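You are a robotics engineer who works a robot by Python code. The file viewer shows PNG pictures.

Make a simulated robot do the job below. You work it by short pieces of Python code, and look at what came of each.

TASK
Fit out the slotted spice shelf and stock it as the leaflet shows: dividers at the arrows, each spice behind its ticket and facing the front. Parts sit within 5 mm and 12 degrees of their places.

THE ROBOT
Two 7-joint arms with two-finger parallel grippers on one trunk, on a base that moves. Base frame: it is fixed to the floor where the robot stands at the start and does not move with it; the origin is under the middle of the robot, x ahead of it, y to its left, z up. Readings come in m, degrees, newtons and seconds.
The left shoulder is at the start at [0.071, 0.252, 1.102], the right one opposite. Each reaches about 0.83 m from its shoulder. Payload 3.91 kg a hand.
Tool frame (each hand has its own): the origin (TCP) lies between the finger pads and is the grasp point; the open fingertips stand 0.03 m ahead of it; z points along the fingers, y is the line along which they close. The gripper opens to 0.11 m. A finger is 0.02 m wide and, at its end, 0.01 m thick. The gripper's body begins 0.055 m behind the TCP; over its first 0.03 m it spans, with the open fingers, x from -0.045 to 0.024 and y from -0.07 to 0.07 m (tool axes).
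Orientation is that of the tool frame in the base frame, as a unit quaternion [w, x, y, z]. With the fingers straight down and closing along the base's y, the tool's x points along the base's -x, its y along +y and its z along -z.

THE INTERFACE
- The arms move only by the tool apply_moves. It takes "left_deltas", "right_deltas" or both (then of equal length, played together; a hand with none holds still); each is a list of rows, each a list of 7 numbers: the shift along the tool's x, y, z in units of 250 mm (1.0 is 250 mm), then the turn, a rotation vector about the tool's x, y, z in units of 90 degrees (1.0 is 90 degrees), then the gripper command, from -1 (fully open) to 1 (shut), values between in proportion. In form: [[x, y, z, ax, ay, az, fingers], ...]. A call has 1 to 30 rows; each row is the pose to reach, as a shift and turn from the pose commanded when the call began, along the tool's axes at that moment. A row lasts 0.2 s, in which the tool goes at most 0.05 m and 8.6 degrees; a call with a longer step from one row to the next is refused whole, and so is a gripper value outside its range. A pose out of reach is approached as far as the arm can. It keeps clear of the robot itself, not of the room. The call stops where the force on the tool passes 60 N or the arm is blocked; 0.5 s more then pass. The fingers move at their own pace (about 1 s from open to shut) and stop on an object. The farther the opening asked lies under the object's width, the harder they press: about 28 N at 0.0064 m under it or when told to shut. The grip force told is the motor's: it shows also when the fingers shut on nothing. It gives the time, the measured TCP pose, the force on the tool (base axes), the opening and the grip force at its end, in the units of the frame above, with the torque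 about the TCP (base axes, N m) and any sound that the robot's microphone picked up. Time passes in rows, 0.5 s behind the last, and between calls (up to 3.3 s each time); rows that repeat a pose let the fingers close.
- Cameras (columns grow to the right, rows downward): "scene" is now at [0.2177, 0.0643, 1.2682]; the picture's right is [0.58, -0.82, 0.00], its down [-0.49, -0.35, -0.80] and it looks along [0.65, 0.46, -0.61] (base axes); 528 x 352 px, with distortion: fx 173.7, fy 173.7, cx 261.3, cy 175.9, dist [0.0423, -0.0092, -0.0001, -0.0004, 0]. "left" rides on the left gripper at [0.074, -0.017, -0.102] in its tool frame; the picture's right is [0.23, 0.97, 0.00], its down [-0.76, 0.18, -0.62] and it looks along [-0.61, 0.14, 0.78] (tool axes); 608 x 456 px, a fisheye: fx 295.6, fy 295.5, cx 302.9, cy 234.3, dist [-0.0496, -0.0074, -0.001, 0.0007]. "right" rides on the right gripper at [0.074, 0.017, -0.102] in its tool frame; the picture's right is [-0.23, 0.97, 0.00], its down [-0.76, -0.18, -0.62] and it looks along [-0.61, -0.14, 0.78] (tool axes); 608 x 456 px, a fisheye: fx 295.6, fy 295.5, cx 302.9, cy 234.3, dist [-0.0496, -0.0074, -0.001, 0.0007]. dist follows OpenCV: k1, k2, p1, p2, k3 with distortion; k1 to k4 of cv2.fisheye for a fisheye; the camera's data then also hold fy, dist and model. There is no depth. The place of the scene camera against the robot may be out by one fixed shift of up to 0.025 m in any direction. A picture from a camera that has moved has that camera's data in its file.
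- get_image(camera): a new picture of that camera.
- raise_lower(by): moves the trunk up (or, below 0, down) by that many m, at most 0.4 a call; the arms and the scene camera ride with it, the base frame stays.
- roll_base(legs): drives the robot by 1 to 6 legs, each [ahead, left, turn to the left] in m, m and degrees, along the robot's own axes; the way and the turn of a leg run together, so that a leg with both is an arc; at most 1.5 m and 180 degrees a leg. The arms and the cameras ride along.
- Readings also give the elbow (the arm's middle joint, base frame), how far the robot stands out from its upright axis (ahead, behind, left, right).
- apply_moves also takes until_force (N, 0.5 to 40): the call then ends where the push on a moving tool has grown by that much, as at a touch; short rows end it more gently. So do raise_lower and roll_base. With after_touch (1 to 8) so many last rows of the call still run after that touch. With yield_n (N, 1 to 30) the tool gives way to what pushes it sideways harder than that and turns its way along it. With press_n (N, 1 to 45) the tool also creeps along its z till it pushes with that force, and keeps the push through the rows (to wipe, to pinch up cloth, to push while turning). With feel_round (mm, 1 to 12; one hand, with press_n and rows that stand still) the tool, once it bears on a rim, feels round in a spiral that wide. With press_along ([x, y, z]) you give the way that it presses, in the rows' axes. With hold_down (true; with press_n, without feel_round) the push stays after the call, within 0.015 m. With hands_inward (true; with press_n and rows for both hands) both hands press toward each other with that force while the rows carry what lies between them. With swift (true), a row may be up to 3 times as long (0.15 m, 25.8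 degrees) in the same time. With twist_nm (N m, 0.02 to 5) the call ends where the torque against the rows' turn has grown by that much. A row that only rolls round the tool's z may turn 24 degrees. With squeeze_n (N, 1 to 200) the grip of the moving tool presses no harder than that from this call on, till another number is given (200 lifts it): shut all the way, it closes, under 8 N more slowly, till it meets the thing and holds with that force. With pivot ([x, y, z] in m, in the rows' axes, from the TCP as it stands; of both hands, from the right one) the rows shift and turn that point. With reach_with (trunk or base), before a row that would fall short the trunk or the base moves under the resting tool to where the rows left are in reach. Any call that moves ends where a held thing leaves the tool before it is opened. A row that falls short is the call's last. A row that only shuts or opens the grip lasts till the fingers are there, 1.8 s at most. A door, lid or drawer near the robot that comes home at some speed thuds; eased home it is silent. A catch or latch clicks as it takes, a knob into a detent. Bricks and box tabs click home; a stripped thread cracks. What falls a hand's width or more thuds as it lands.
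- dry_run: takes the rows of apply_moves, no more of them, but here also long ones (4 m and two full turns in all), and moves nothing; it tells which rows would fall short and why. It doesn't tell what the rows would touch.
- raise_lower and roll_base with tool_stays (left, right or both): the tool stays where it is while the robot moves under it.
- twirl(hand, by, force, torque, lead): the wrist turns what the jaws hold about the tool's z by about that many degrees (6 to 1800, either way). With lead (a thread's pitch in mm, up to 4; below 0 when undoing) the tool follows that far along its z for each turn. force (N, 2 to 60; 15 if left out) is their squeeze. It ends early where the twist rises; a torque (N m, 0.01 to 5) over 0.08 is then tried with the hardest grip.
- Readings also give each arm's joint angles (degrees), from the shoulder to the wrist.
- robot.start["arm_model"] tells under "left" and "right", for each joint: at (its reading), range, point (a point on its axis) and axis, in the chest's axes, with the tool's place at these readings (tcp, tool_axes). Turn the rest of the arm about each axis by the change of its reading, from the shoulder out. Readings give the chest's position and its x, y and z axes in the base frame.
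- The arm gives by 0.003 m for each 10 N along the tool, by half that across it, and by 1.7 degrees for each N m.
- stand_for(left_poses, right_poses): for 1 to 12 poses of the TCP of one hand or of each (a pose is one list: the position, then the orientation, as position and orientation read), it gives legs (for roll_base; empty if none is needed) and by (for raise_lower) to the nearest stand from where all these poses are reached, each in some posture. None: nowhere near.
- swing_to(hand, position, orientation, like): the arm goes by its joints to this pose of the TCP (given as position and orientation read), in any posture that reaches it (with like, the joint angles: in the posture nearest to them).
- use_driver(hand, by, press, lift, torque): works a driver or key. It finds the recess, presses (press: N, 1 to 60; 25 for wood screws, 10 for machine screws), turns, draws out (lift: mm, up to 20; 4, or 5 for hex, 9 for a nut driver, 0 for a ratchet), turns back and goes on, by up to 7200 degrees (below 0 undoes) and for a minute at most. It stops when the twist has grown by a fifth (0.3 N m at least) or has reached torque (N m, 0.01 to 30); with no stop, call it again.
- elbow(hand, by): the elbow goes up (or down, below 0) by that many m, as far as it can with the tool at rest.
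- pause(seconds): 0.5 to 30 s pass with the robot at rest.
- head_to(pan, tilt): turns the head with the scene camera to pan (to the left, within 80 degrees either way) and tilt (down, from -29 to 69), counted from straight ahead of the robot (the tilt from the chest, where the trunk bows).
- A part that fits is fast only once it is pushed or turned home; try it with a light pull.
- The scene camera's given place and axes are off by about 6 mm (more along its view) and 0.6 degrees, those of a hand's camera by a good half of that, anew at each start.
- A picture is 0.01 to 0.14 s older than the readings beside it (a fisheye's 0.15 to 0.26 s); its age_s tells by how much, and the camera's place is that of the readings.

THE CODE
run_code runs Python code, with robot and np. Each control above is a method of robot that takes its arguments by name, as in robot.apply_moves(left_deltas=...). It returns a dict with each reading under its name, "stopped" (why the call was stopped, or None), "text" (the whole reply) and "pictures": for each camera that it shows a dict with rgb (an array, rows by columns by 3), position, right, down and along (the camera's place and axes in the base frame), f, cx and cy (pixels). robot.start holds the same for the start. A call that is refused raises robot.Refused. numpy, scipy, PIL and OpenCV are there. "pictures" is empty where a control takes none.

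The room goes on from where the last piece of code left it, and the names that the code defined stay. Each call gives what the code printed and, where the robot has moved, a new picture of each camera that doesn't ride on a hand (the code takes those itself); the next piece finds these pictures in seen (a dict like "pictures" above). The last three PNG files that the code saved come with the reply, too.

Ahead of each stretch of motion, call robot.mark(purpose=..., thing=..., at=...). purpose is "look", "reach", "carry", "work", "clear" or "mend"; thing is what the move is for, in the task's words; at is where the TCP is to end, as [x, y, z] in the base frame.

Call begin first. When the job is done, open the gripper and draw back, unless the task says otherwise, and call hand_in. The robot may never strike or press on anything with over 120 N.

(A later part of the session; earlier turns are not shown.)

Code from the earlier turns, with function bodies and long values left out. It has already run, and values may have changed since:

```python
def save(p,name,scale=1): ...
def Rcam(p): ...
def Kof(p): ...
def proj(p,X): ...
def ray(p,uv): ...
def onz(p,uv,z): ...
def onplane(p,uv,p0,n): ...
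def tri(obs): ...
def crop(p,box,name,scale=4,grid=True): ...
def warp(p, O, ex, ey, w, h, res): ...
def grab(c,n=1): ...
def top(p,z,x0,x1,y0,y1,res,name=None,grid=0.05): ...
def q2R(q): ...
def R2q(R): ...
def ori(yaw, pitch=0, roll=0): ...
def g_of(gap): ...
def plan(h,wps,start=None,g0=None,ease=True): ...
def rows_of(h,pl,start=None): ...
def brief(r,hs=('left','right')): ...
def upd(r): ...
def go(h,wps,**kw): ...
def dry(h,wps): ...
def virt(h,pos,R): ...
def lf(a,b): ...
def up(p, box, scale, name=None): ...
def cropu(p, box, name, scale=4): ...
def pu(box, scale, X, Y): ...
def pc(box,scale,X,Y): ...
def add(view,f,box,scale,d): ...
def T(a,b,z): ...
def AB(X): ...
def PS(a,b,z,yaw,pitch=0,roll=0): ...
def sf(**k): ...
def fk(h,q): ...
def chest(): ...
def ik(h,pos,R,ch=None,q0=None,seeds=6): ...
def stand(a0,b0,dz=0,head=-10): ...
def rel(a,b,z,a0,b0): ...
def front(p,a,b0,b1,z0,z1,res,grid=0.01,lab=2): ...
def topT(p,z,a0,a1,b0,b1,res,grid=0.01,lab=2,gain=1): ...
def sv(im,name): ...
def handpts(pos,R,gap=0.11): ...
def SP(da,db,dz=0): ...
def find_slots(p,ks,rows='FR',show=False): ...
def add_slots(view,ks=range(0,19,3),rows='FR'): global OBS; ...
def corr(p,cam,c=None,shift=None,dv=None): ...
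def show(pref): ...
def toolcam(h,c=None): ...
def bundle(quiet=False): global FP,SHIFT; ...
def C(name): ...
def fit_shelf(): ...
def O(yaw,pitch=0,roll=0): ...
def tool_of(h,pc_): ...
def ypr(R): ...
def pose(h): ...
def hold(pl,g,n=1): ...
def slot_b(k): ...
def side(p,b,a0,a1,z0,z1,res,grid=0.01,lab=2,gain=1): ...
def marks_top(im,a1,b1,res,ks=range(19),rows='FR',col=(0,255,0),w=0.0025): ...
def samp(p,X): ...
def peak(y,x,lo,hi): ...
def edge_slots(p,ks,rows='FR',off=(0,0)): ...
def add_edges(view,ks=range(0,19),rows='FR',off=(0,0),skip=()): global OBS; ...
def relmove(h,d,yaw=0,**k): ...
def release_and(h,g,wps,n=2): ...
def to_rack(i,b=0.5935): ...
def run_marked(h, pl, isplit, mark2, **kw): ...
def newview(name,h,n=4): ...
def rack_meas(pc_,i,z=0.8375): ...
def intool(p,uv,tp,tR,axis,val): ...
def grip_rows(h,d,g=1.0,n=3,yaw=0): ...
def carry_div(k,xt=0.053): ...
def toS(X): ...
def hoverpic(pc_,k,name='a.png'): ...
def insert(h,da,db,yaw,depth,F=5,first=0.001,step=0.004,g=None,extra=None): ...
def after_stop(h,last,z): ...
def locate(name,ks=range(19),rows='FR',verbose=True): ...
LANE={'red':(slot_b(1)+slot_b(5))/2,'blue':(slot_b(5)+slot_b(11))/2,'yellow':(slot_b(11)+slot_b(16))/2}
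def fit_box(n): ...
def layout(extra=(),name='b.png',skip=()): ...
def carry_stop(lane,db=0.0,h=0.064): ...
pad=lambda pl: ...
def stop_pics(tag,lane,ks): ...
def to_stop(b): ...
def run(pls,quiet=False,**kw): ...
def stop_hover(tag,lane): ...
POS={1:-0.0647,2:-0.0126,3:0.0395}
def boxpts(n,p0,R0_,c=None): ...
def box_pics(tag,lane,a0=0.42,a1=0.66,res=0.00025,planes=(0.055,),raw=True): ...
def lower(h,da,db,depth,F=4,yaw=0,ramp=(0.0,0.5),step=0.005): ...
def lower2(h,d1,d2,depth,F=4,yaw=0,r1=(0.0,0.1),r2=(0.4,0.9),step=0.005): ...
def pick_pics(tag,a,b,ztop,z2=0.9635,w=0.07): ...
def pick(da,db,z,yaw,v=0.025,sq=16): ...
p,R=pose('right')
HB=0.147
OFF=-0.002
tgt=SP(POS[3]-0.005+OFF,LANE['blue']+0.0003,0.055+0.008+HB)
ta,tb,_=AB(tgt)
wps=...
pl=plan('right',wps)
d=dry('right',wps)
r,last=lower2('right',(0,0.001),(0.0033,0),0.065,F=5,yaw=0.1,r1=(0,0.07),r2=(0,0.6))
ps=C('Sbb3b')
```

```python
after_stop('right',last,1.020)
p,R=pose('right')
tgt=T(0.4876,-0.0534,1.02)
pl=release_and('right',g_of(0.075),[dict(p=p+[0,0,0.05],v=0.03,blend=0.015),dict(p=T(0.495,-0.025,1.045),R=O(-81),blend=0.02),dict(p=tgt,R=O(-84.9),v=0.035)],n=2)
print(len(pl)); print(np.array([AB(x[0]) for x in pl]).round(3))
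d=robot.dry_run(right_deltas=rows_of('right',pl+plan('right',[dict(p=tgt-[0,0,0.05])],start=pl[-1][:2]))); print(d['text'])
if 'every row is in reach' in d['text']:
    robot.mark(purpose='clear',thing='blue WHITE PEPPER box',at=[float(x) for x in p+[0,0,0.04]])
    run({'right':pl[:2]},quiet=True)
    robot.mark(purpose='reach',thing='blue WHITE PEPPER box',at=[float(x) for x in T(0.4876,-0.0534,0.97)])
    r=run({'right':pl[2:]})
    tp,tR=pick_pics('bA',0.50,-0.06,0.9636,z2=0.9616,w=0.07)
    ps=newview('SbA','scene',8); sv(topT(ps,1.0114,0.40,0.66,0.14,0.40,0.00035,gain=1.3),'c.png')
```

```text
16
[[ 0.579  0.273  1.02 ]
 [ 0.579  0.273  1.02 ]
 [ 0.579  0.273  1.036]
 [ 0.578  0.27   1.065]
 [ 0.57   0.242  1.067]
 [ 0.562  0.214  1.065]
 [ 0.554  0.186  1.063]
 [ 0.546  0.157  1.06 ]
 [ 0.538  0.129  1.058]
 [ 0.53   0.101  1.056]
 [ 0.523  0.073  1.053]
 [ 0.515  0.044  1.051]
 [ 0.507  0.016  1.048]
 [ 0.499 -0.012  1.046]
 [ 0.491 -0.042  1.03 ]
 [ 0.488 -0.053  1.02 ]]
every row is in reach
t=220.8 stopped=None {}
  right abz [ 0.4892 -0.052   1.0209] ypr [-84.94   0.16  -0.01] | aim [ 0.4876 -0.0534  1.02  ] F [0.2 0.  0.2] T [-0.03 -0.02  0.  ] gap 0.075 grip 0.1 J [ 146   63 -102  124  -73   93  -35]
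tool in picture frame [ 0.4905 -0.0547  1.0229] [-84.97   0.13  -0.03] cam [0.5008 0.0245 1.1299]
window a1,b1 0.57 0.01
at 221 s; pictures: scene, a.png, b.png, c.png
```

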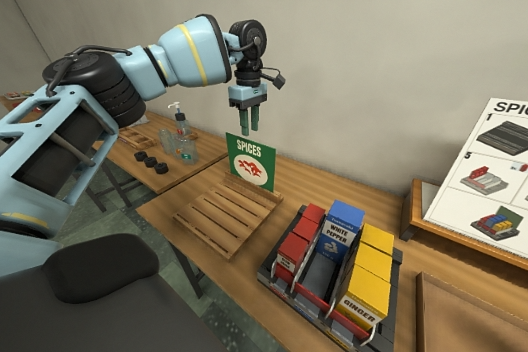

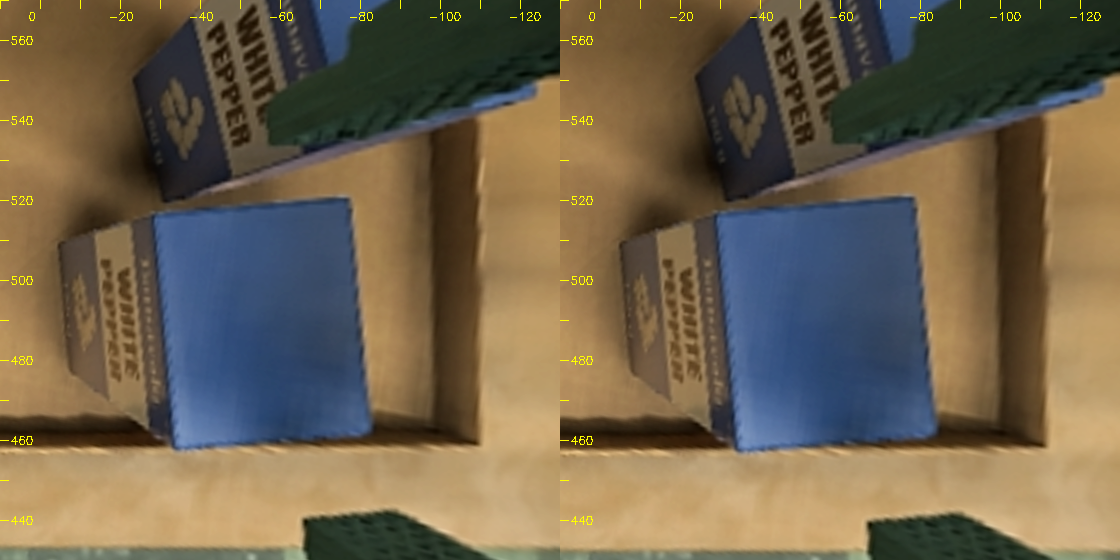

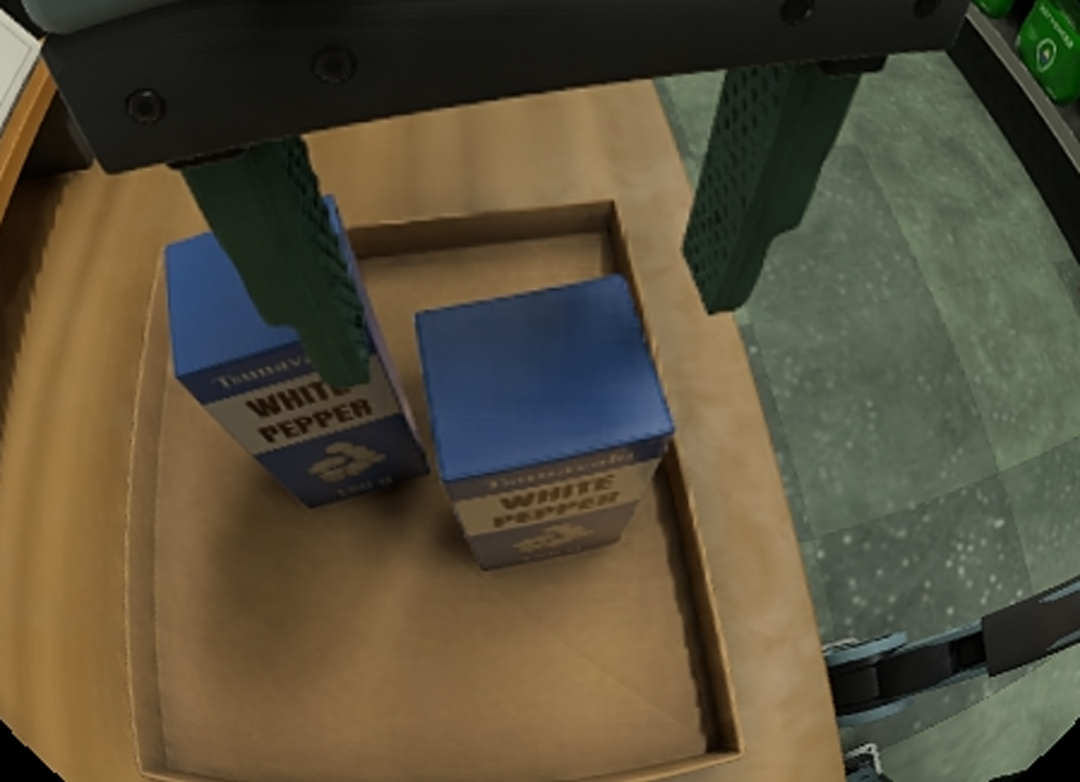

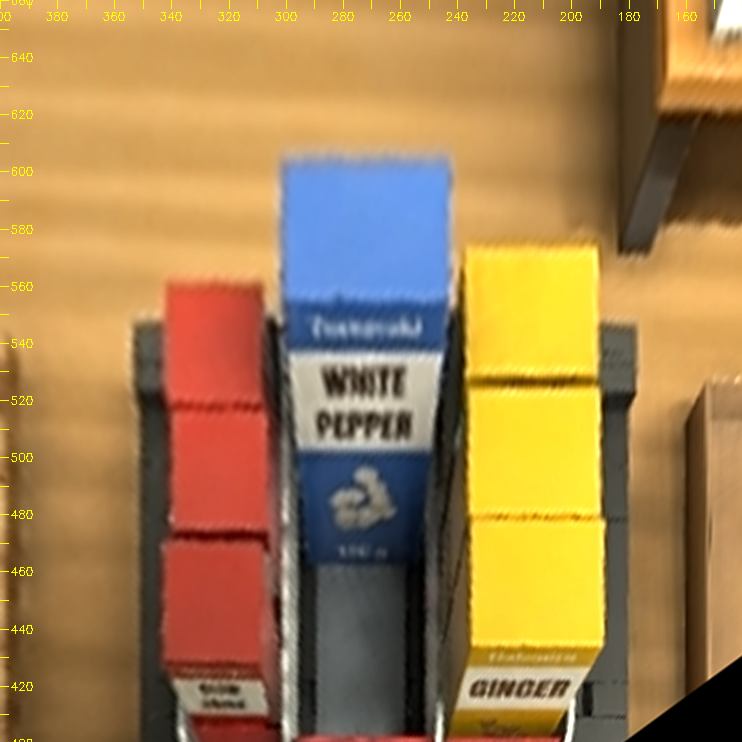

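```python
r=pick(-0.0014,-0.001,0.9700,-85.15)
HB=0.148; OFF=0.0
tgt=SP(POS[1]+0.002+OFF,LANE['blue']+0.0005,0.055+0.008+HB); print(AB(tgt))
ta,tb,_=AB(tgt)
wps=[dict(p=T(0.4855,-0.048,1.152),v=0.042,blend=0.04),dict(p=T(ta,tb,1.152),R=O(-0.1),blend=0.012),dict(p=tgt,v=0.022)]
pl=plan('right',wps)
print(np.array([list(AB(x[0]))+[ypr(x[1])[0]] for x in pl]).round(3))
d=dry('right',wps)
if 'every row is in reach' in d['text'] and 0.056<r['right_finger_gap']<0.066:
    robot.mark(purpose='carry',thing='blue WHITE PEPPER box',at=[float(x) for x in SP(POS[1]+OFF,LANE['blue'],0.002+HB)])
    r=go('right',wps)
    tp,tR=box_pics('ba1','blue',a0=0.40,a1=0.60,planes=(0.055,0.063))
```

```text
t=223.3 stopped=None {}
  right abz [ 0.4861 -0.054   0.971 ] ypr [-85.43   0.08   0.08] | aim [ 0.4862 -0.0544  0.97  ] F [ 0.6  0.6 -0.2] T [ 0.02  0.01 -0.01] gap 0.0592 grip 16.0 J [ 143   64 -107  127  -79   88  -33]
[0.4805 0.2724 1.0814]
[[  0.486  -0.054   0.992 -85.15 ]
 [  0.486  -0.052   1.033 -85.15 ]
 [  0.486  -0.051   1.073 -85.15 ]
 [  0.486  -0.049   1.114 -85.14 ]
 [  0.485  -0.031   1.147 -80.54 ]
 [  0.485  -0.002   1.152 -72.81 ]
 [  0.484   0.028   1.152 -65.08 ]
 [  0.484   0.057   1.152 -57.35 ]
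 [  0.483   0.086   1.152 -49.63 ]
 [  0.483   0.115   1.152 -41.9  ]
 [  0.482   0.144   1.152 -34.17 ]
 [  0.482   0.173   1.152 -26.45 ]
 [  0.482   0.202   1.152 -18.72 ]
 [  0.481   0.231   1.152 -10.99 ]
 [  0.481   0.26    1.152  -3.26 ]
 [  0.48    0.272   1.133  -0.1  ]
 [  0.48    0.272   1.112  -0.1  ]
 [  0.48    0.272   1.091  -0.1  ]
 [  0.48    0.272   1.081  -0.1  ]]
19 rows: every row is in reach
t=227.5 stopped=None {}
  right abz [0.4808 0.2721 1.0802] ypr [-0.44  0.09 -0.24] | aim [0.4805 0.2724 1.0814] F [-0.7 -0.1 -2.9] T [-0.01 -0.01  0.  ] gap 0.0592 grip 15.9 J [142   7 -86  97 -67  94 -88]
R (picture frame) [0.4804 0.2717 1.0829] [-0.4  -0.05 -0.1 ] cam [0.4022 0.2896 1.1896]
scene cam [0.2809 0.2752 1.285 ]
at 228 s; pictures: scene, a.png, b.png, c.png
```

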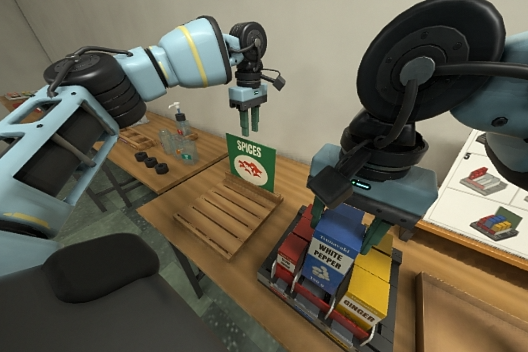

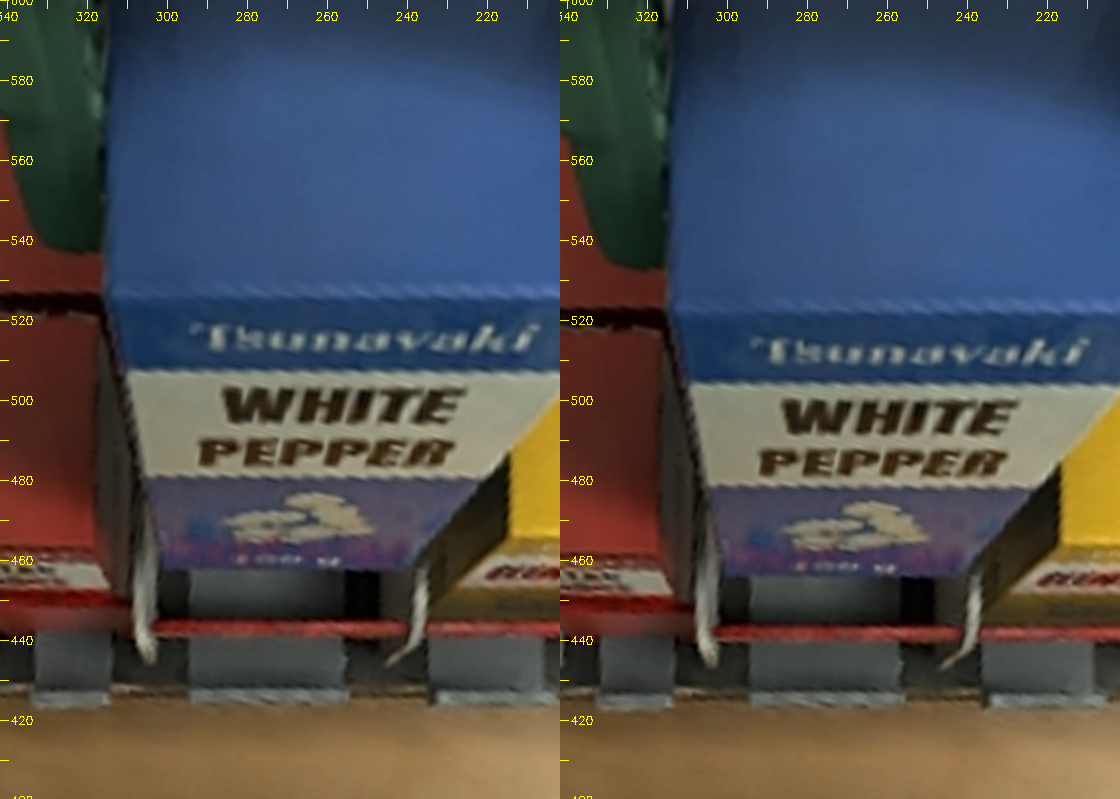

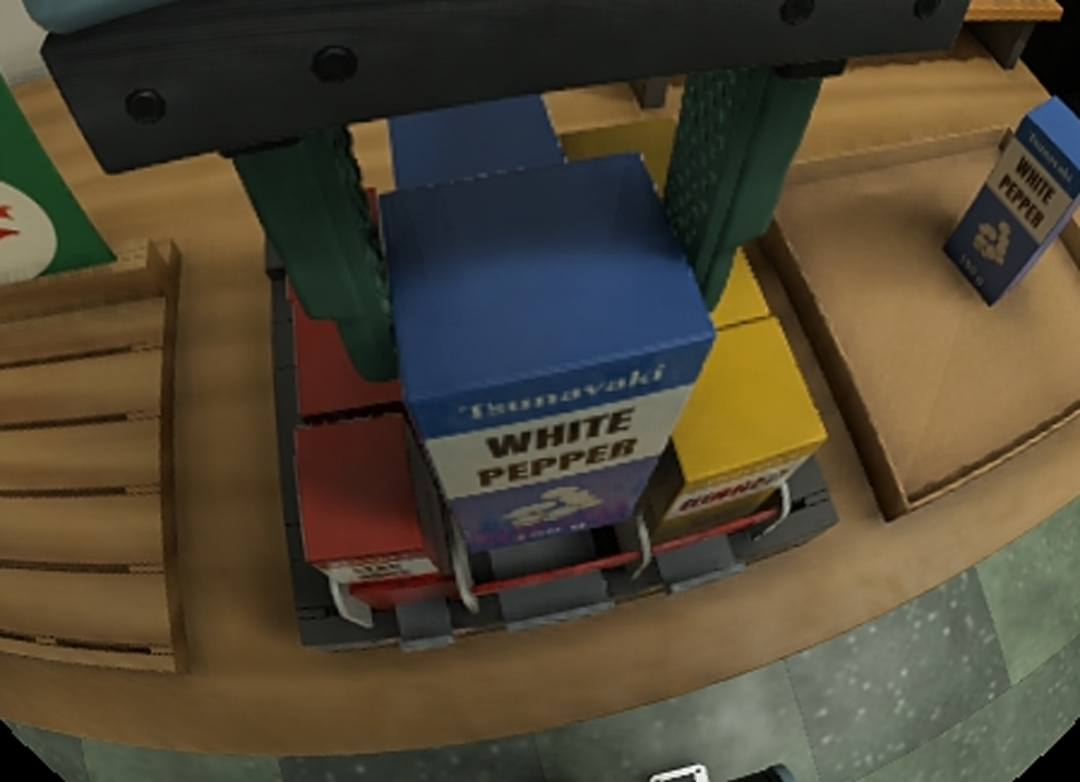

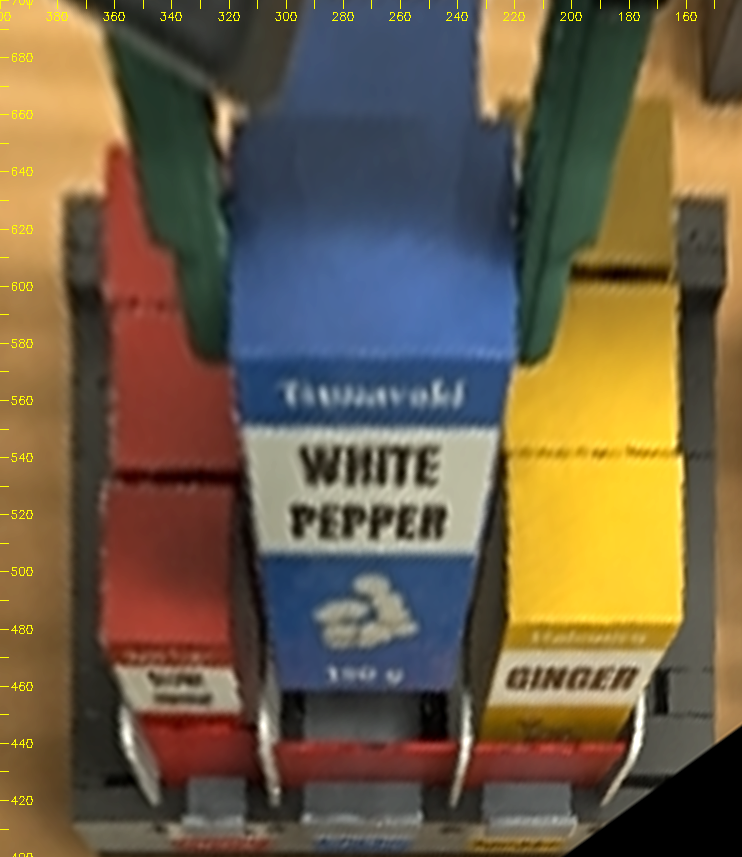

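```python
r,last=lower2('right',(0,0.0004),(-0.0037,0),0.065,F=5,yaw=0.2,r1=(0,0.07),r2=(0.2,0.8))
tp,tR=box_pics('ba1b','blue',a0=0.40,a1=0.63,planes=(0.055,0.141))
ps=C('Sba1b'); sv(topT(ps,1.0114,0.38,0.64,0.14,0.40,0.00035,gain=1.3),'c.png')
```

```text
t=230.9 stopped=stopped in row 13 (right hand): the force on the tool changed by as much as was asked; the commanded pose now lies on the row's line, as far along as the tool got {'stopped in row 13 (right hand)': "the force on the tool changed by as much as was asked; the commanded pose now lies on the row's line, as far along as the tool got"}
  right abz [0.4766 0.2731 1.0193] ypr [ 0.24 -0.01 -0.11] | aim [0.4768 0.2728 1.0164] F [-0.3 -0.1 -0.2] T [-0.02 -0.    0.05] gap 0.0592 grip 16.5 J [136   7 -90 101 -73  89 -86]
went down by reading 0.0609 now [0.4766 0.2731 1.0193]
R (picture frame) [0.4778 0.2732 1.0193] [ 0.17  0.09 -0.22] cam [0.3997 0.2906 1.1262]
scene cam [0.2807 0.2751 1.285 ]
at 231 s; pictures: scene, a.png, b.png, c.png
```

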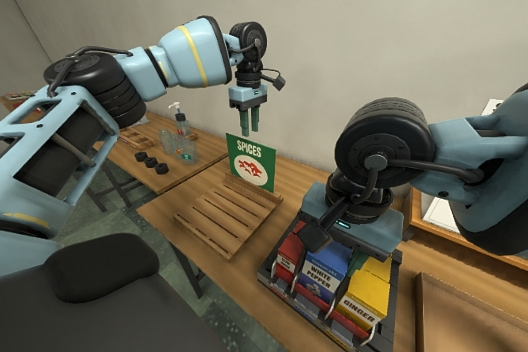

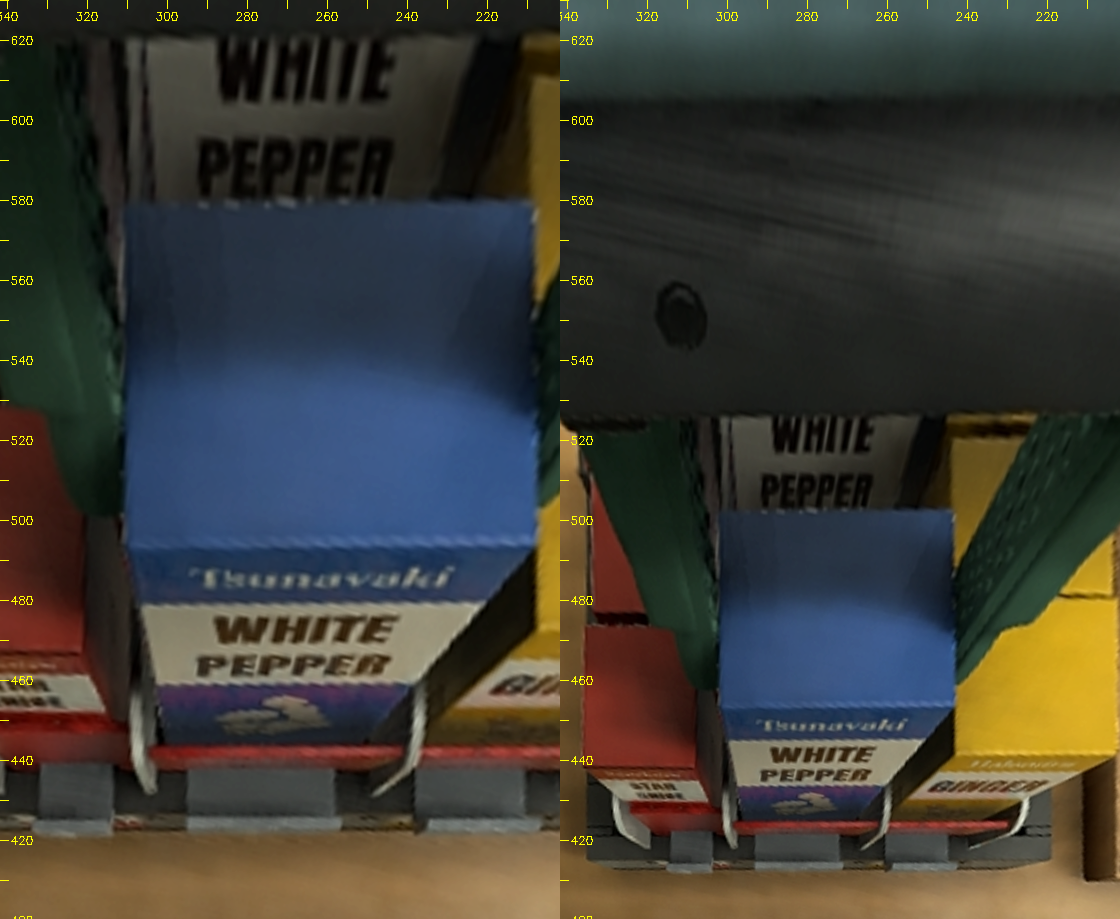

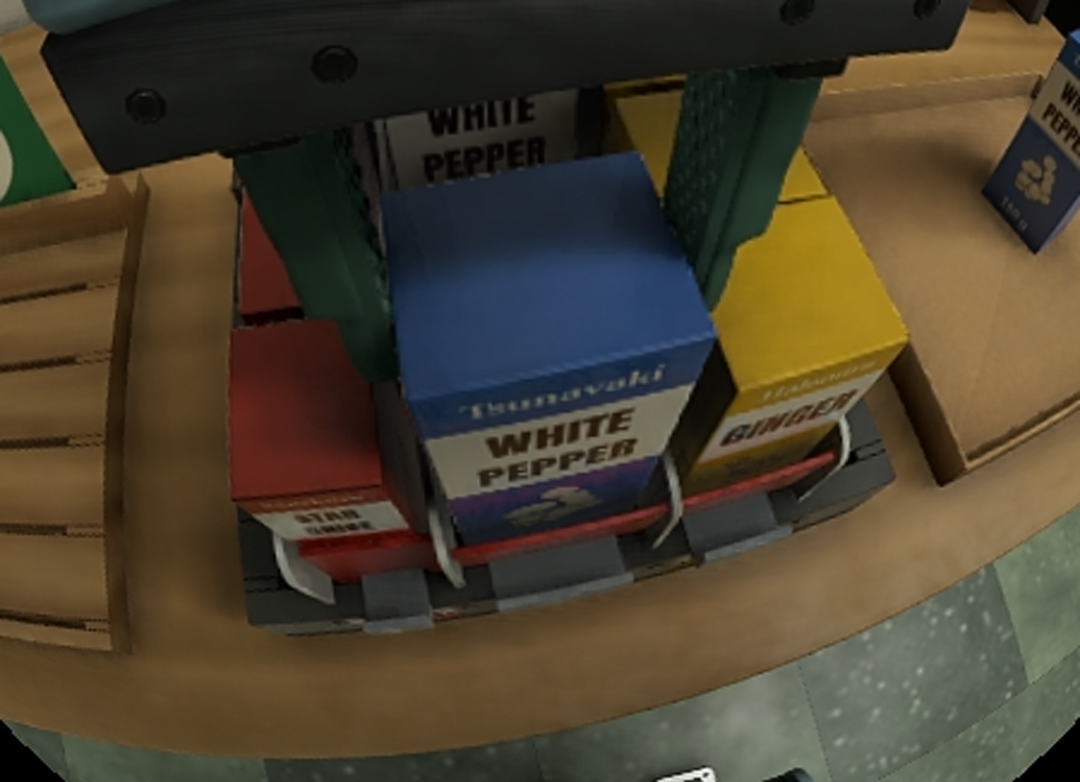

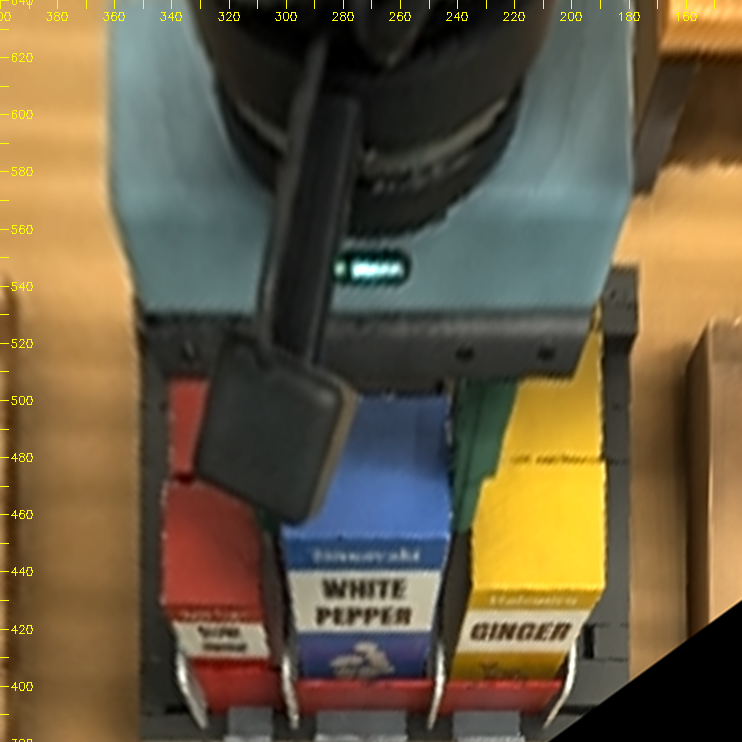

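```python
after_stop('right',last,1.0195)
p,R=pose('right')
p2=p+T(-0.0016,-0.0003,0.0003)
run({'right':[(p2,R,1.0)]},quiet=True)
p,R=pose('right')
tgt=T(0.5685,-0.0919,1.02)
pl=release_and('right',g_of(0.075),[dict(p=p+[0,0,0.05],v=0.03,blend=0.015),dict(p=T(0.562,-0.064,1.045),R=O(-73),blend=0.02),dict(p=tgt,R=O(-76.2),v=0.035)],n=2)
print(len(pl)); print(np.array([AB(x[0]) for x in pl]).round(3))
d=robot.dry_run(right_deltas=rows_of('right',pl+plan('right',[dict(p=tgt-[0,0,0.05])],start=pl[-1][:2]))); print(d['text'])
if 'every row is in reach' in d['text']:
    robot.mark(purpose='clear',thing='blue WHITE PEPPER box',at=[float(x) for x in p+[0,0,0.04]])
    run({'right':pl[:2]},quiet=True)
    robot.mark(purpose='reach',thing='blue WHITE PEPPER box',at=[float(x) for x in T(0.5685,-0.0919,0.97)])
    r=run({'right':pl[2:]})
    tp,tR=pick_pics('bC',0.57,-0.09,0.9636,z2=0.9616,w=0.07)
    ps=newview('SbC','scene',12); sv(topT(ps,1.0114,0.42,0.62,0.17,0.37,0.00022,gain=1.3),'c.png')
```

```text
15
[[ 0.475  0.272  1.02 ]
 [ 0.475  0.272  1.02 ]
 [ 0.475  0.272  1.036]
 [ 0.476  0.27   1.065]
 [ 0.485  0.235  1.067]
 [ 0.494  0.199  1.064]
 [ 0.503  0.164  1.062]
 [ 0.512  0.128  1.059]
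 [ 0.521  0.093  1.057]
 [ 0.531  0.058  1.054]
 [ 0.54   0.022  1.051]
 [ 0.549 -0.013  1.049]
 [ 0.558 -0.049  1.046]
 [ 0.566 -0.081  1.03 ]
 [ 0.568 -0.092  1.02 ]]
every row is in reach
t=235.2 stopped=None {}
  right abz [ 0.5698 -0.0918  1.0204] ypr [-76.51  -0.01   0.32] | aim [ 0.5685 -0.0919  1.02  ] F [ 0.   0.  -0.2] T [-0.02  0.04 -0.01] gap 0.075 grip 0.0 J [ 140   59 -100  106  -78   95  -57]
tool in picture frame [ 0.5712 -0.0932  1.0206] [-76.41  -0.02   0.35] cam [ 0.5689 -0.0133  1.1275]
window a1,b1 0.64 -0.02
at 235 s; pictures: scene, a.png, b.png, c.png
```

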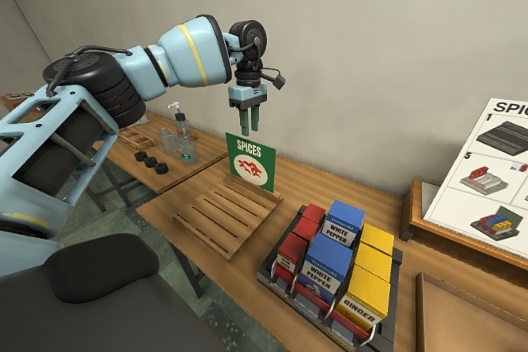

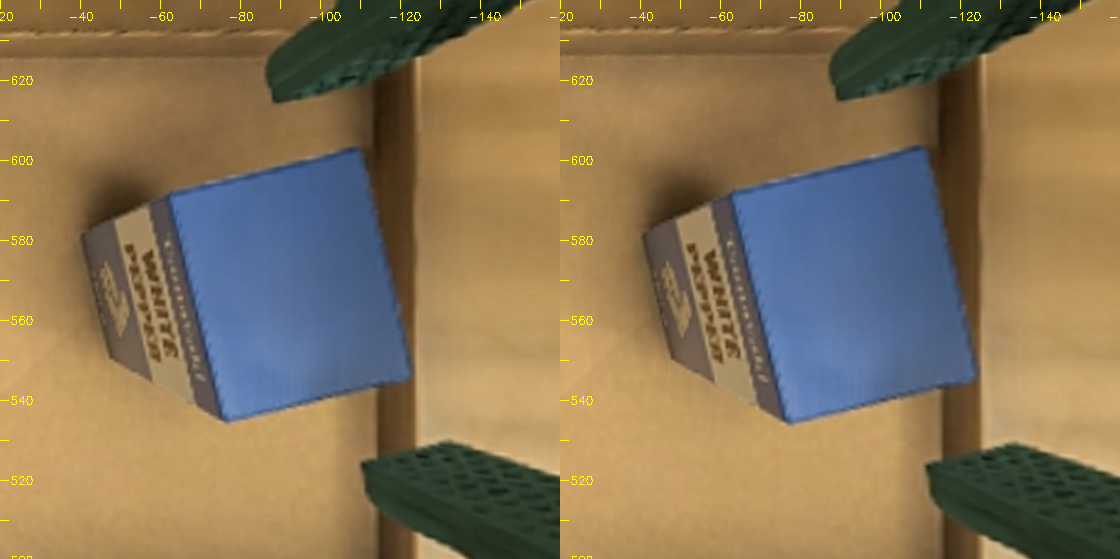

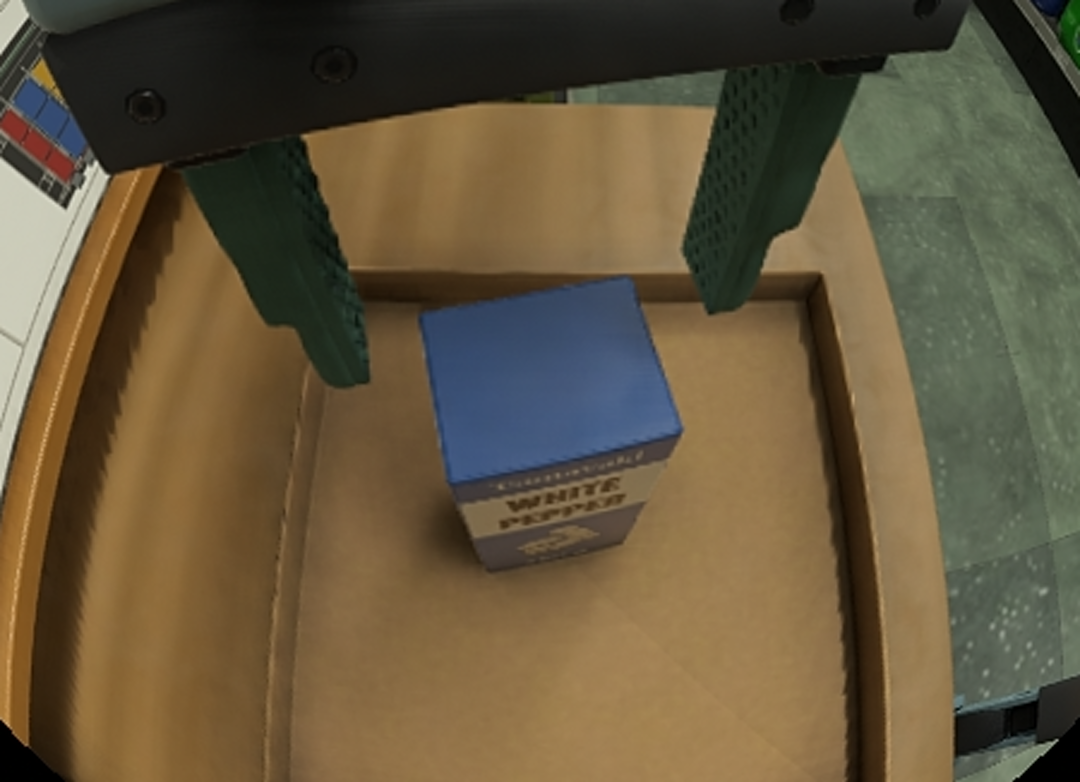

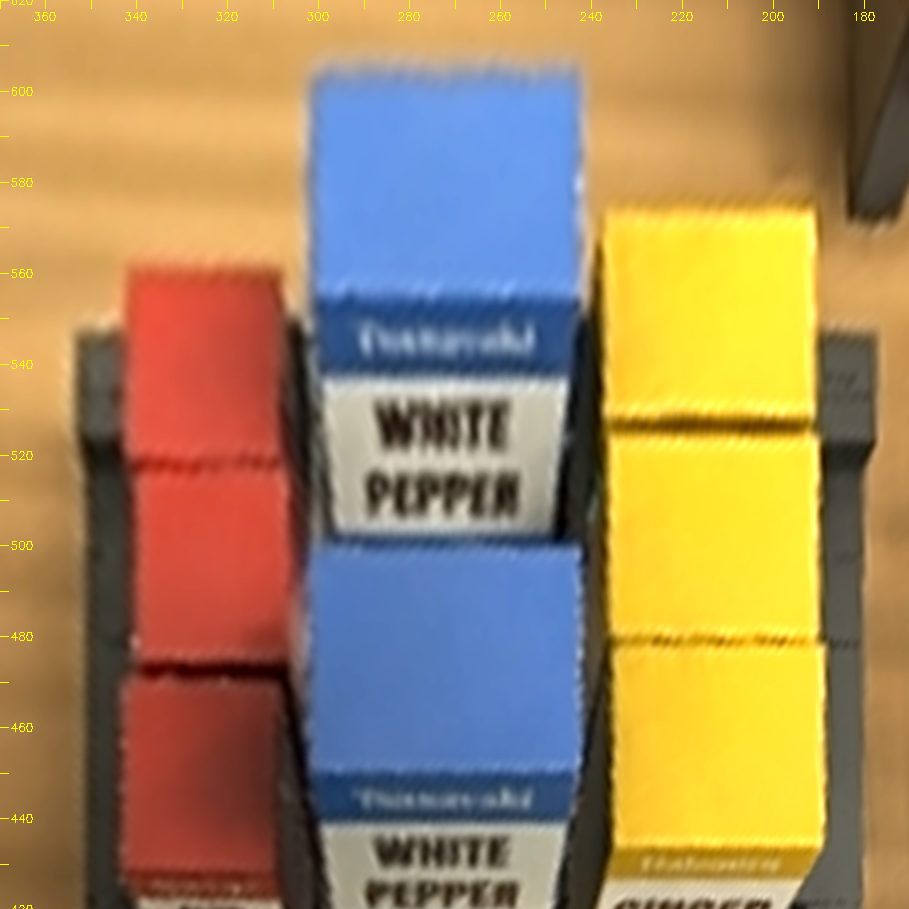

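```python
r=pick(-0.0026,-0.0003,0.9700,-76.4)
HB=0.1475; OFF=0.0
tgt=SP(-0.0145+OFF,LANE['blue']+0.0005,0.142+0.008+HB); print(AB(tgt))
ta,tb,_=AB(tgt)
wps=[dict(p=T(0.564,-0.08,1.16),v=0.044,blend=0.06),dict(p=T(0.542,0.14,1.18),R=O(-29),blend=0.05),dict(p=T(ta,tb,1.18),R=O(-0.1),blend=0.01),dict(p=tgt,v=0.02)]
pl=plan('right',wps)
print(np.array([list(AB(x[0]))+[ypr(x[1])[0]] for x in pl]).round(3))
d=dry('right',wps)
if 'every row is in reach' in d['text'] and 0.056<r['right_finger_gap']<0.066:
    robot.mark(purpose='carry',thing='blue WHITE PEPPER box',at=[float(x) for x in SP(-0.0145+OFF,LANE['blue'],0.002+HB)])
    r=go('right',wps)
    tp,tR=box_pics('bc2','blue',a0=0.42,a1=0.60,planes=(0.141,0.149))
    ps=C('Sbc2'); sv(np.hstack([topT(ps,z,0.42,0.62,0.21,0.34,0.00025,gain=1.2) for z in (1.0114,1.0194)]),'c.png')
```

```text
t=237.8 stopped=None {}
  right abz [ 0.5641 -0.0922  0.9709] ypr [-76.19  -0.09   0.24] | aim [ 0.5659 -0.0922  0.97  ] F [-0.2 -0.2 -1.4] T [-0.   -0.04  0.  ] gap 0.0587 grip 15.6 J [ 138   60 -104  109  -81   89  -56]
[0.5287 0.2723 1.1679]
[[  0.566  -0.091   0.994 -76.4  ]
 [  0.565  -0.088   1.037 -76.4  ]
 [  0.565  -0.085   1.08  -76.4  ]
 [  0.564  -0.08    1.123 -75.85 ]
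 [  0.561  -0.054   1.156 -70.61 ]
 [  0.558  -0.017   1.166 -62.76 ]
 [  0.554   0.02    1.169 -54.91 ]
 [  0.55    0.056   1.172 -47.06 ]
 [  0.547   0.093   1.176 -39.21 ]
 [  0.543   0.129   1.178 -31.35 ]
 [  0.539   0.165   1.18  -23.5  ]
 [  0.536   0.201   1.18  -15.65 ]
 [  0.532   0.237   1.18   -7.8  ]
 [  0.529   0.271   1.177  -0.29 ]
 [  0.529   0.272   1.168  -0.1  ]]
15 rows: every row is in reach
t=241.2 stopped=None {}
  right abz [0.5281 0.2708 1.1695] ypr [-0.1   0.02  0.23] | aim [0.5287 0.2723 1.1679] F [ 0.1  0.3 -2.4] T [-0.01  0.01 -0.01] gap 0.0588 grip 16.1 J [ 148    3  -83   77  -63  104 -101]
R (picture frame) [0.5261 0.2711 1.1694] [-0.09 -0.06  0.17] cam [0.4478 0.2881 1.2762]
scene cam [0.2826 0.2747 1.2797]
at 241 s; pictures: scene, a.png, b.png, c.png
```

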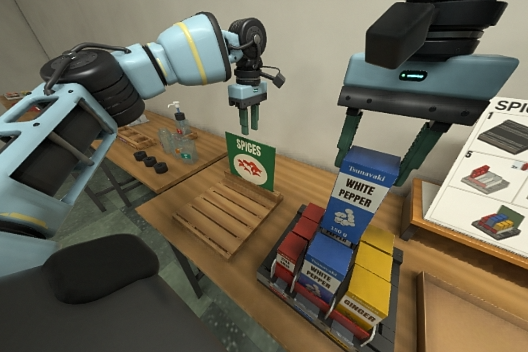

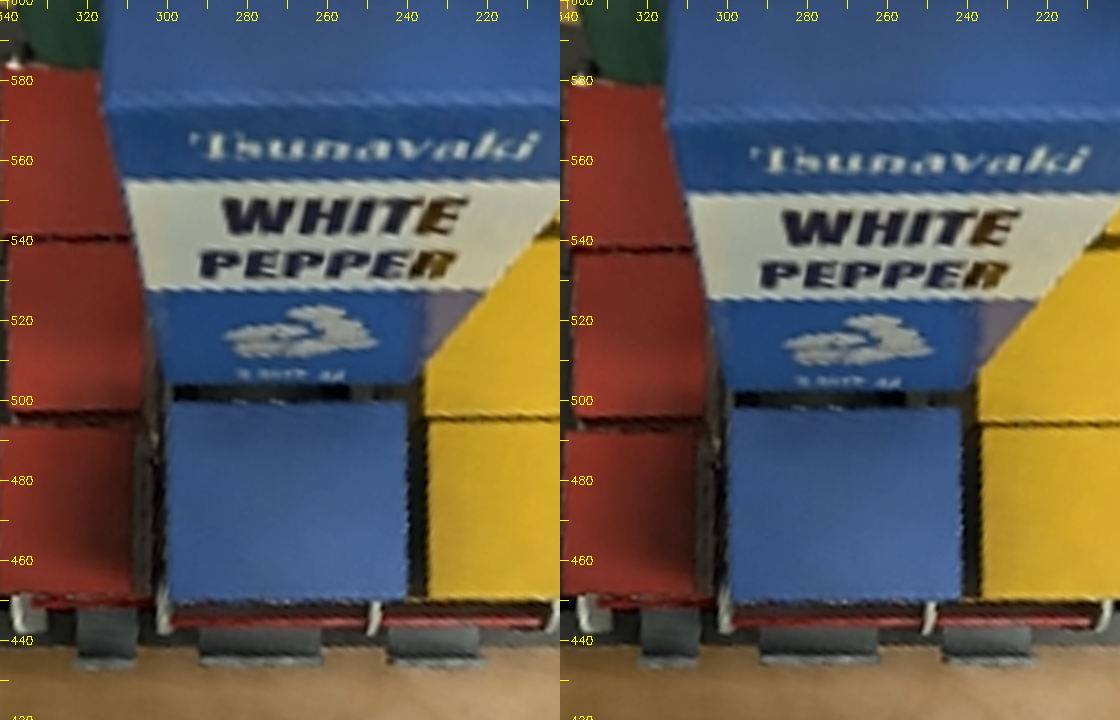

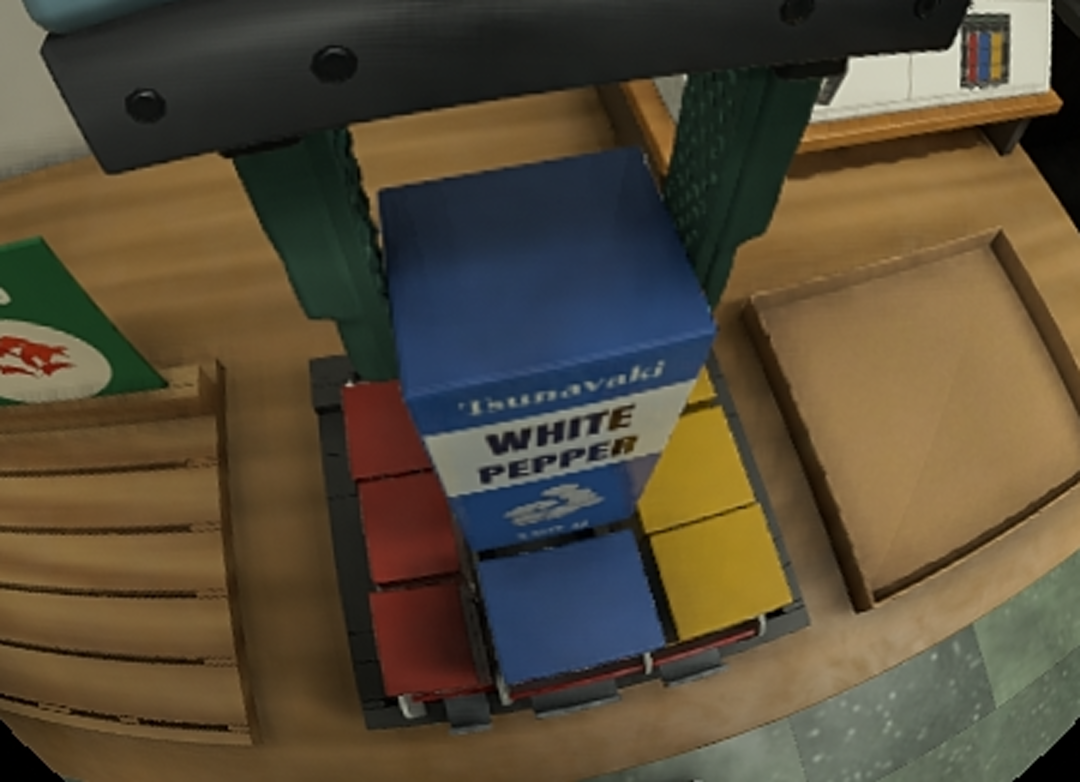

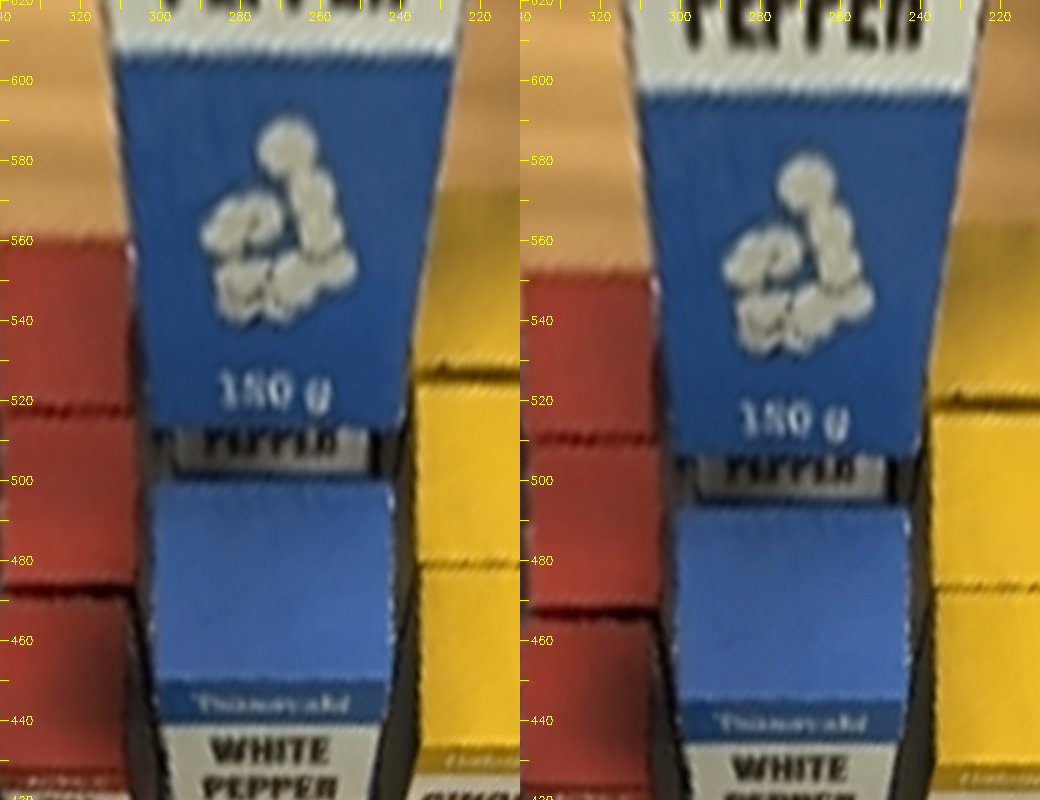

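```python
r,last=lower2('right',(-0.0004,0.0),(0,0),0.153,F=5,yaw=0.0,r1=(0,0.04),step=0.0055)
tp,tR=box_pics('bc2b','blue',a0=0.42,a1=0.63,planes=(0.055,0.141))
ps=C('Sbc2b'); sv(topT(ps,1.0114,0.38,0.64,0.14,0.40,0.00035,gain=1.3),'c.png')
```

```text
t=248.2 stopped=stopped in row 28 (right hand): the force on the tool changed by as much as was asked; the commanded pose now lies on the row's line, as far along as the tool got {'stopped in row 28 (right hand)': "the force on the tool changed by as much as was asked; the commanded pose now lies on the row's line, as far along as the tool got"}
  right abz [0.5275 0.2719 1.0194] ypr [-0.21  0.01  0.11] | aim [0.5283 0.2723 1.0149] F [0.4 0.8 0.9] T [-0.01 -0.01 -0.03] gap 0.0588 grip 15.7 J [136   6 -91  92 -74  90 -95]
went down by reading 0.1501 now [0.5275 0.2719 1.0194]
R (picture frame) [0.5299 0.2715 1.019 ] [-0.21 -0.11  0.07] cam [0.4515 0.2888 1.1257]
scene cam [0.2829 0.2751 1.2779]
at 248 s; pictures: scene, a.png, b.png, c.png
```

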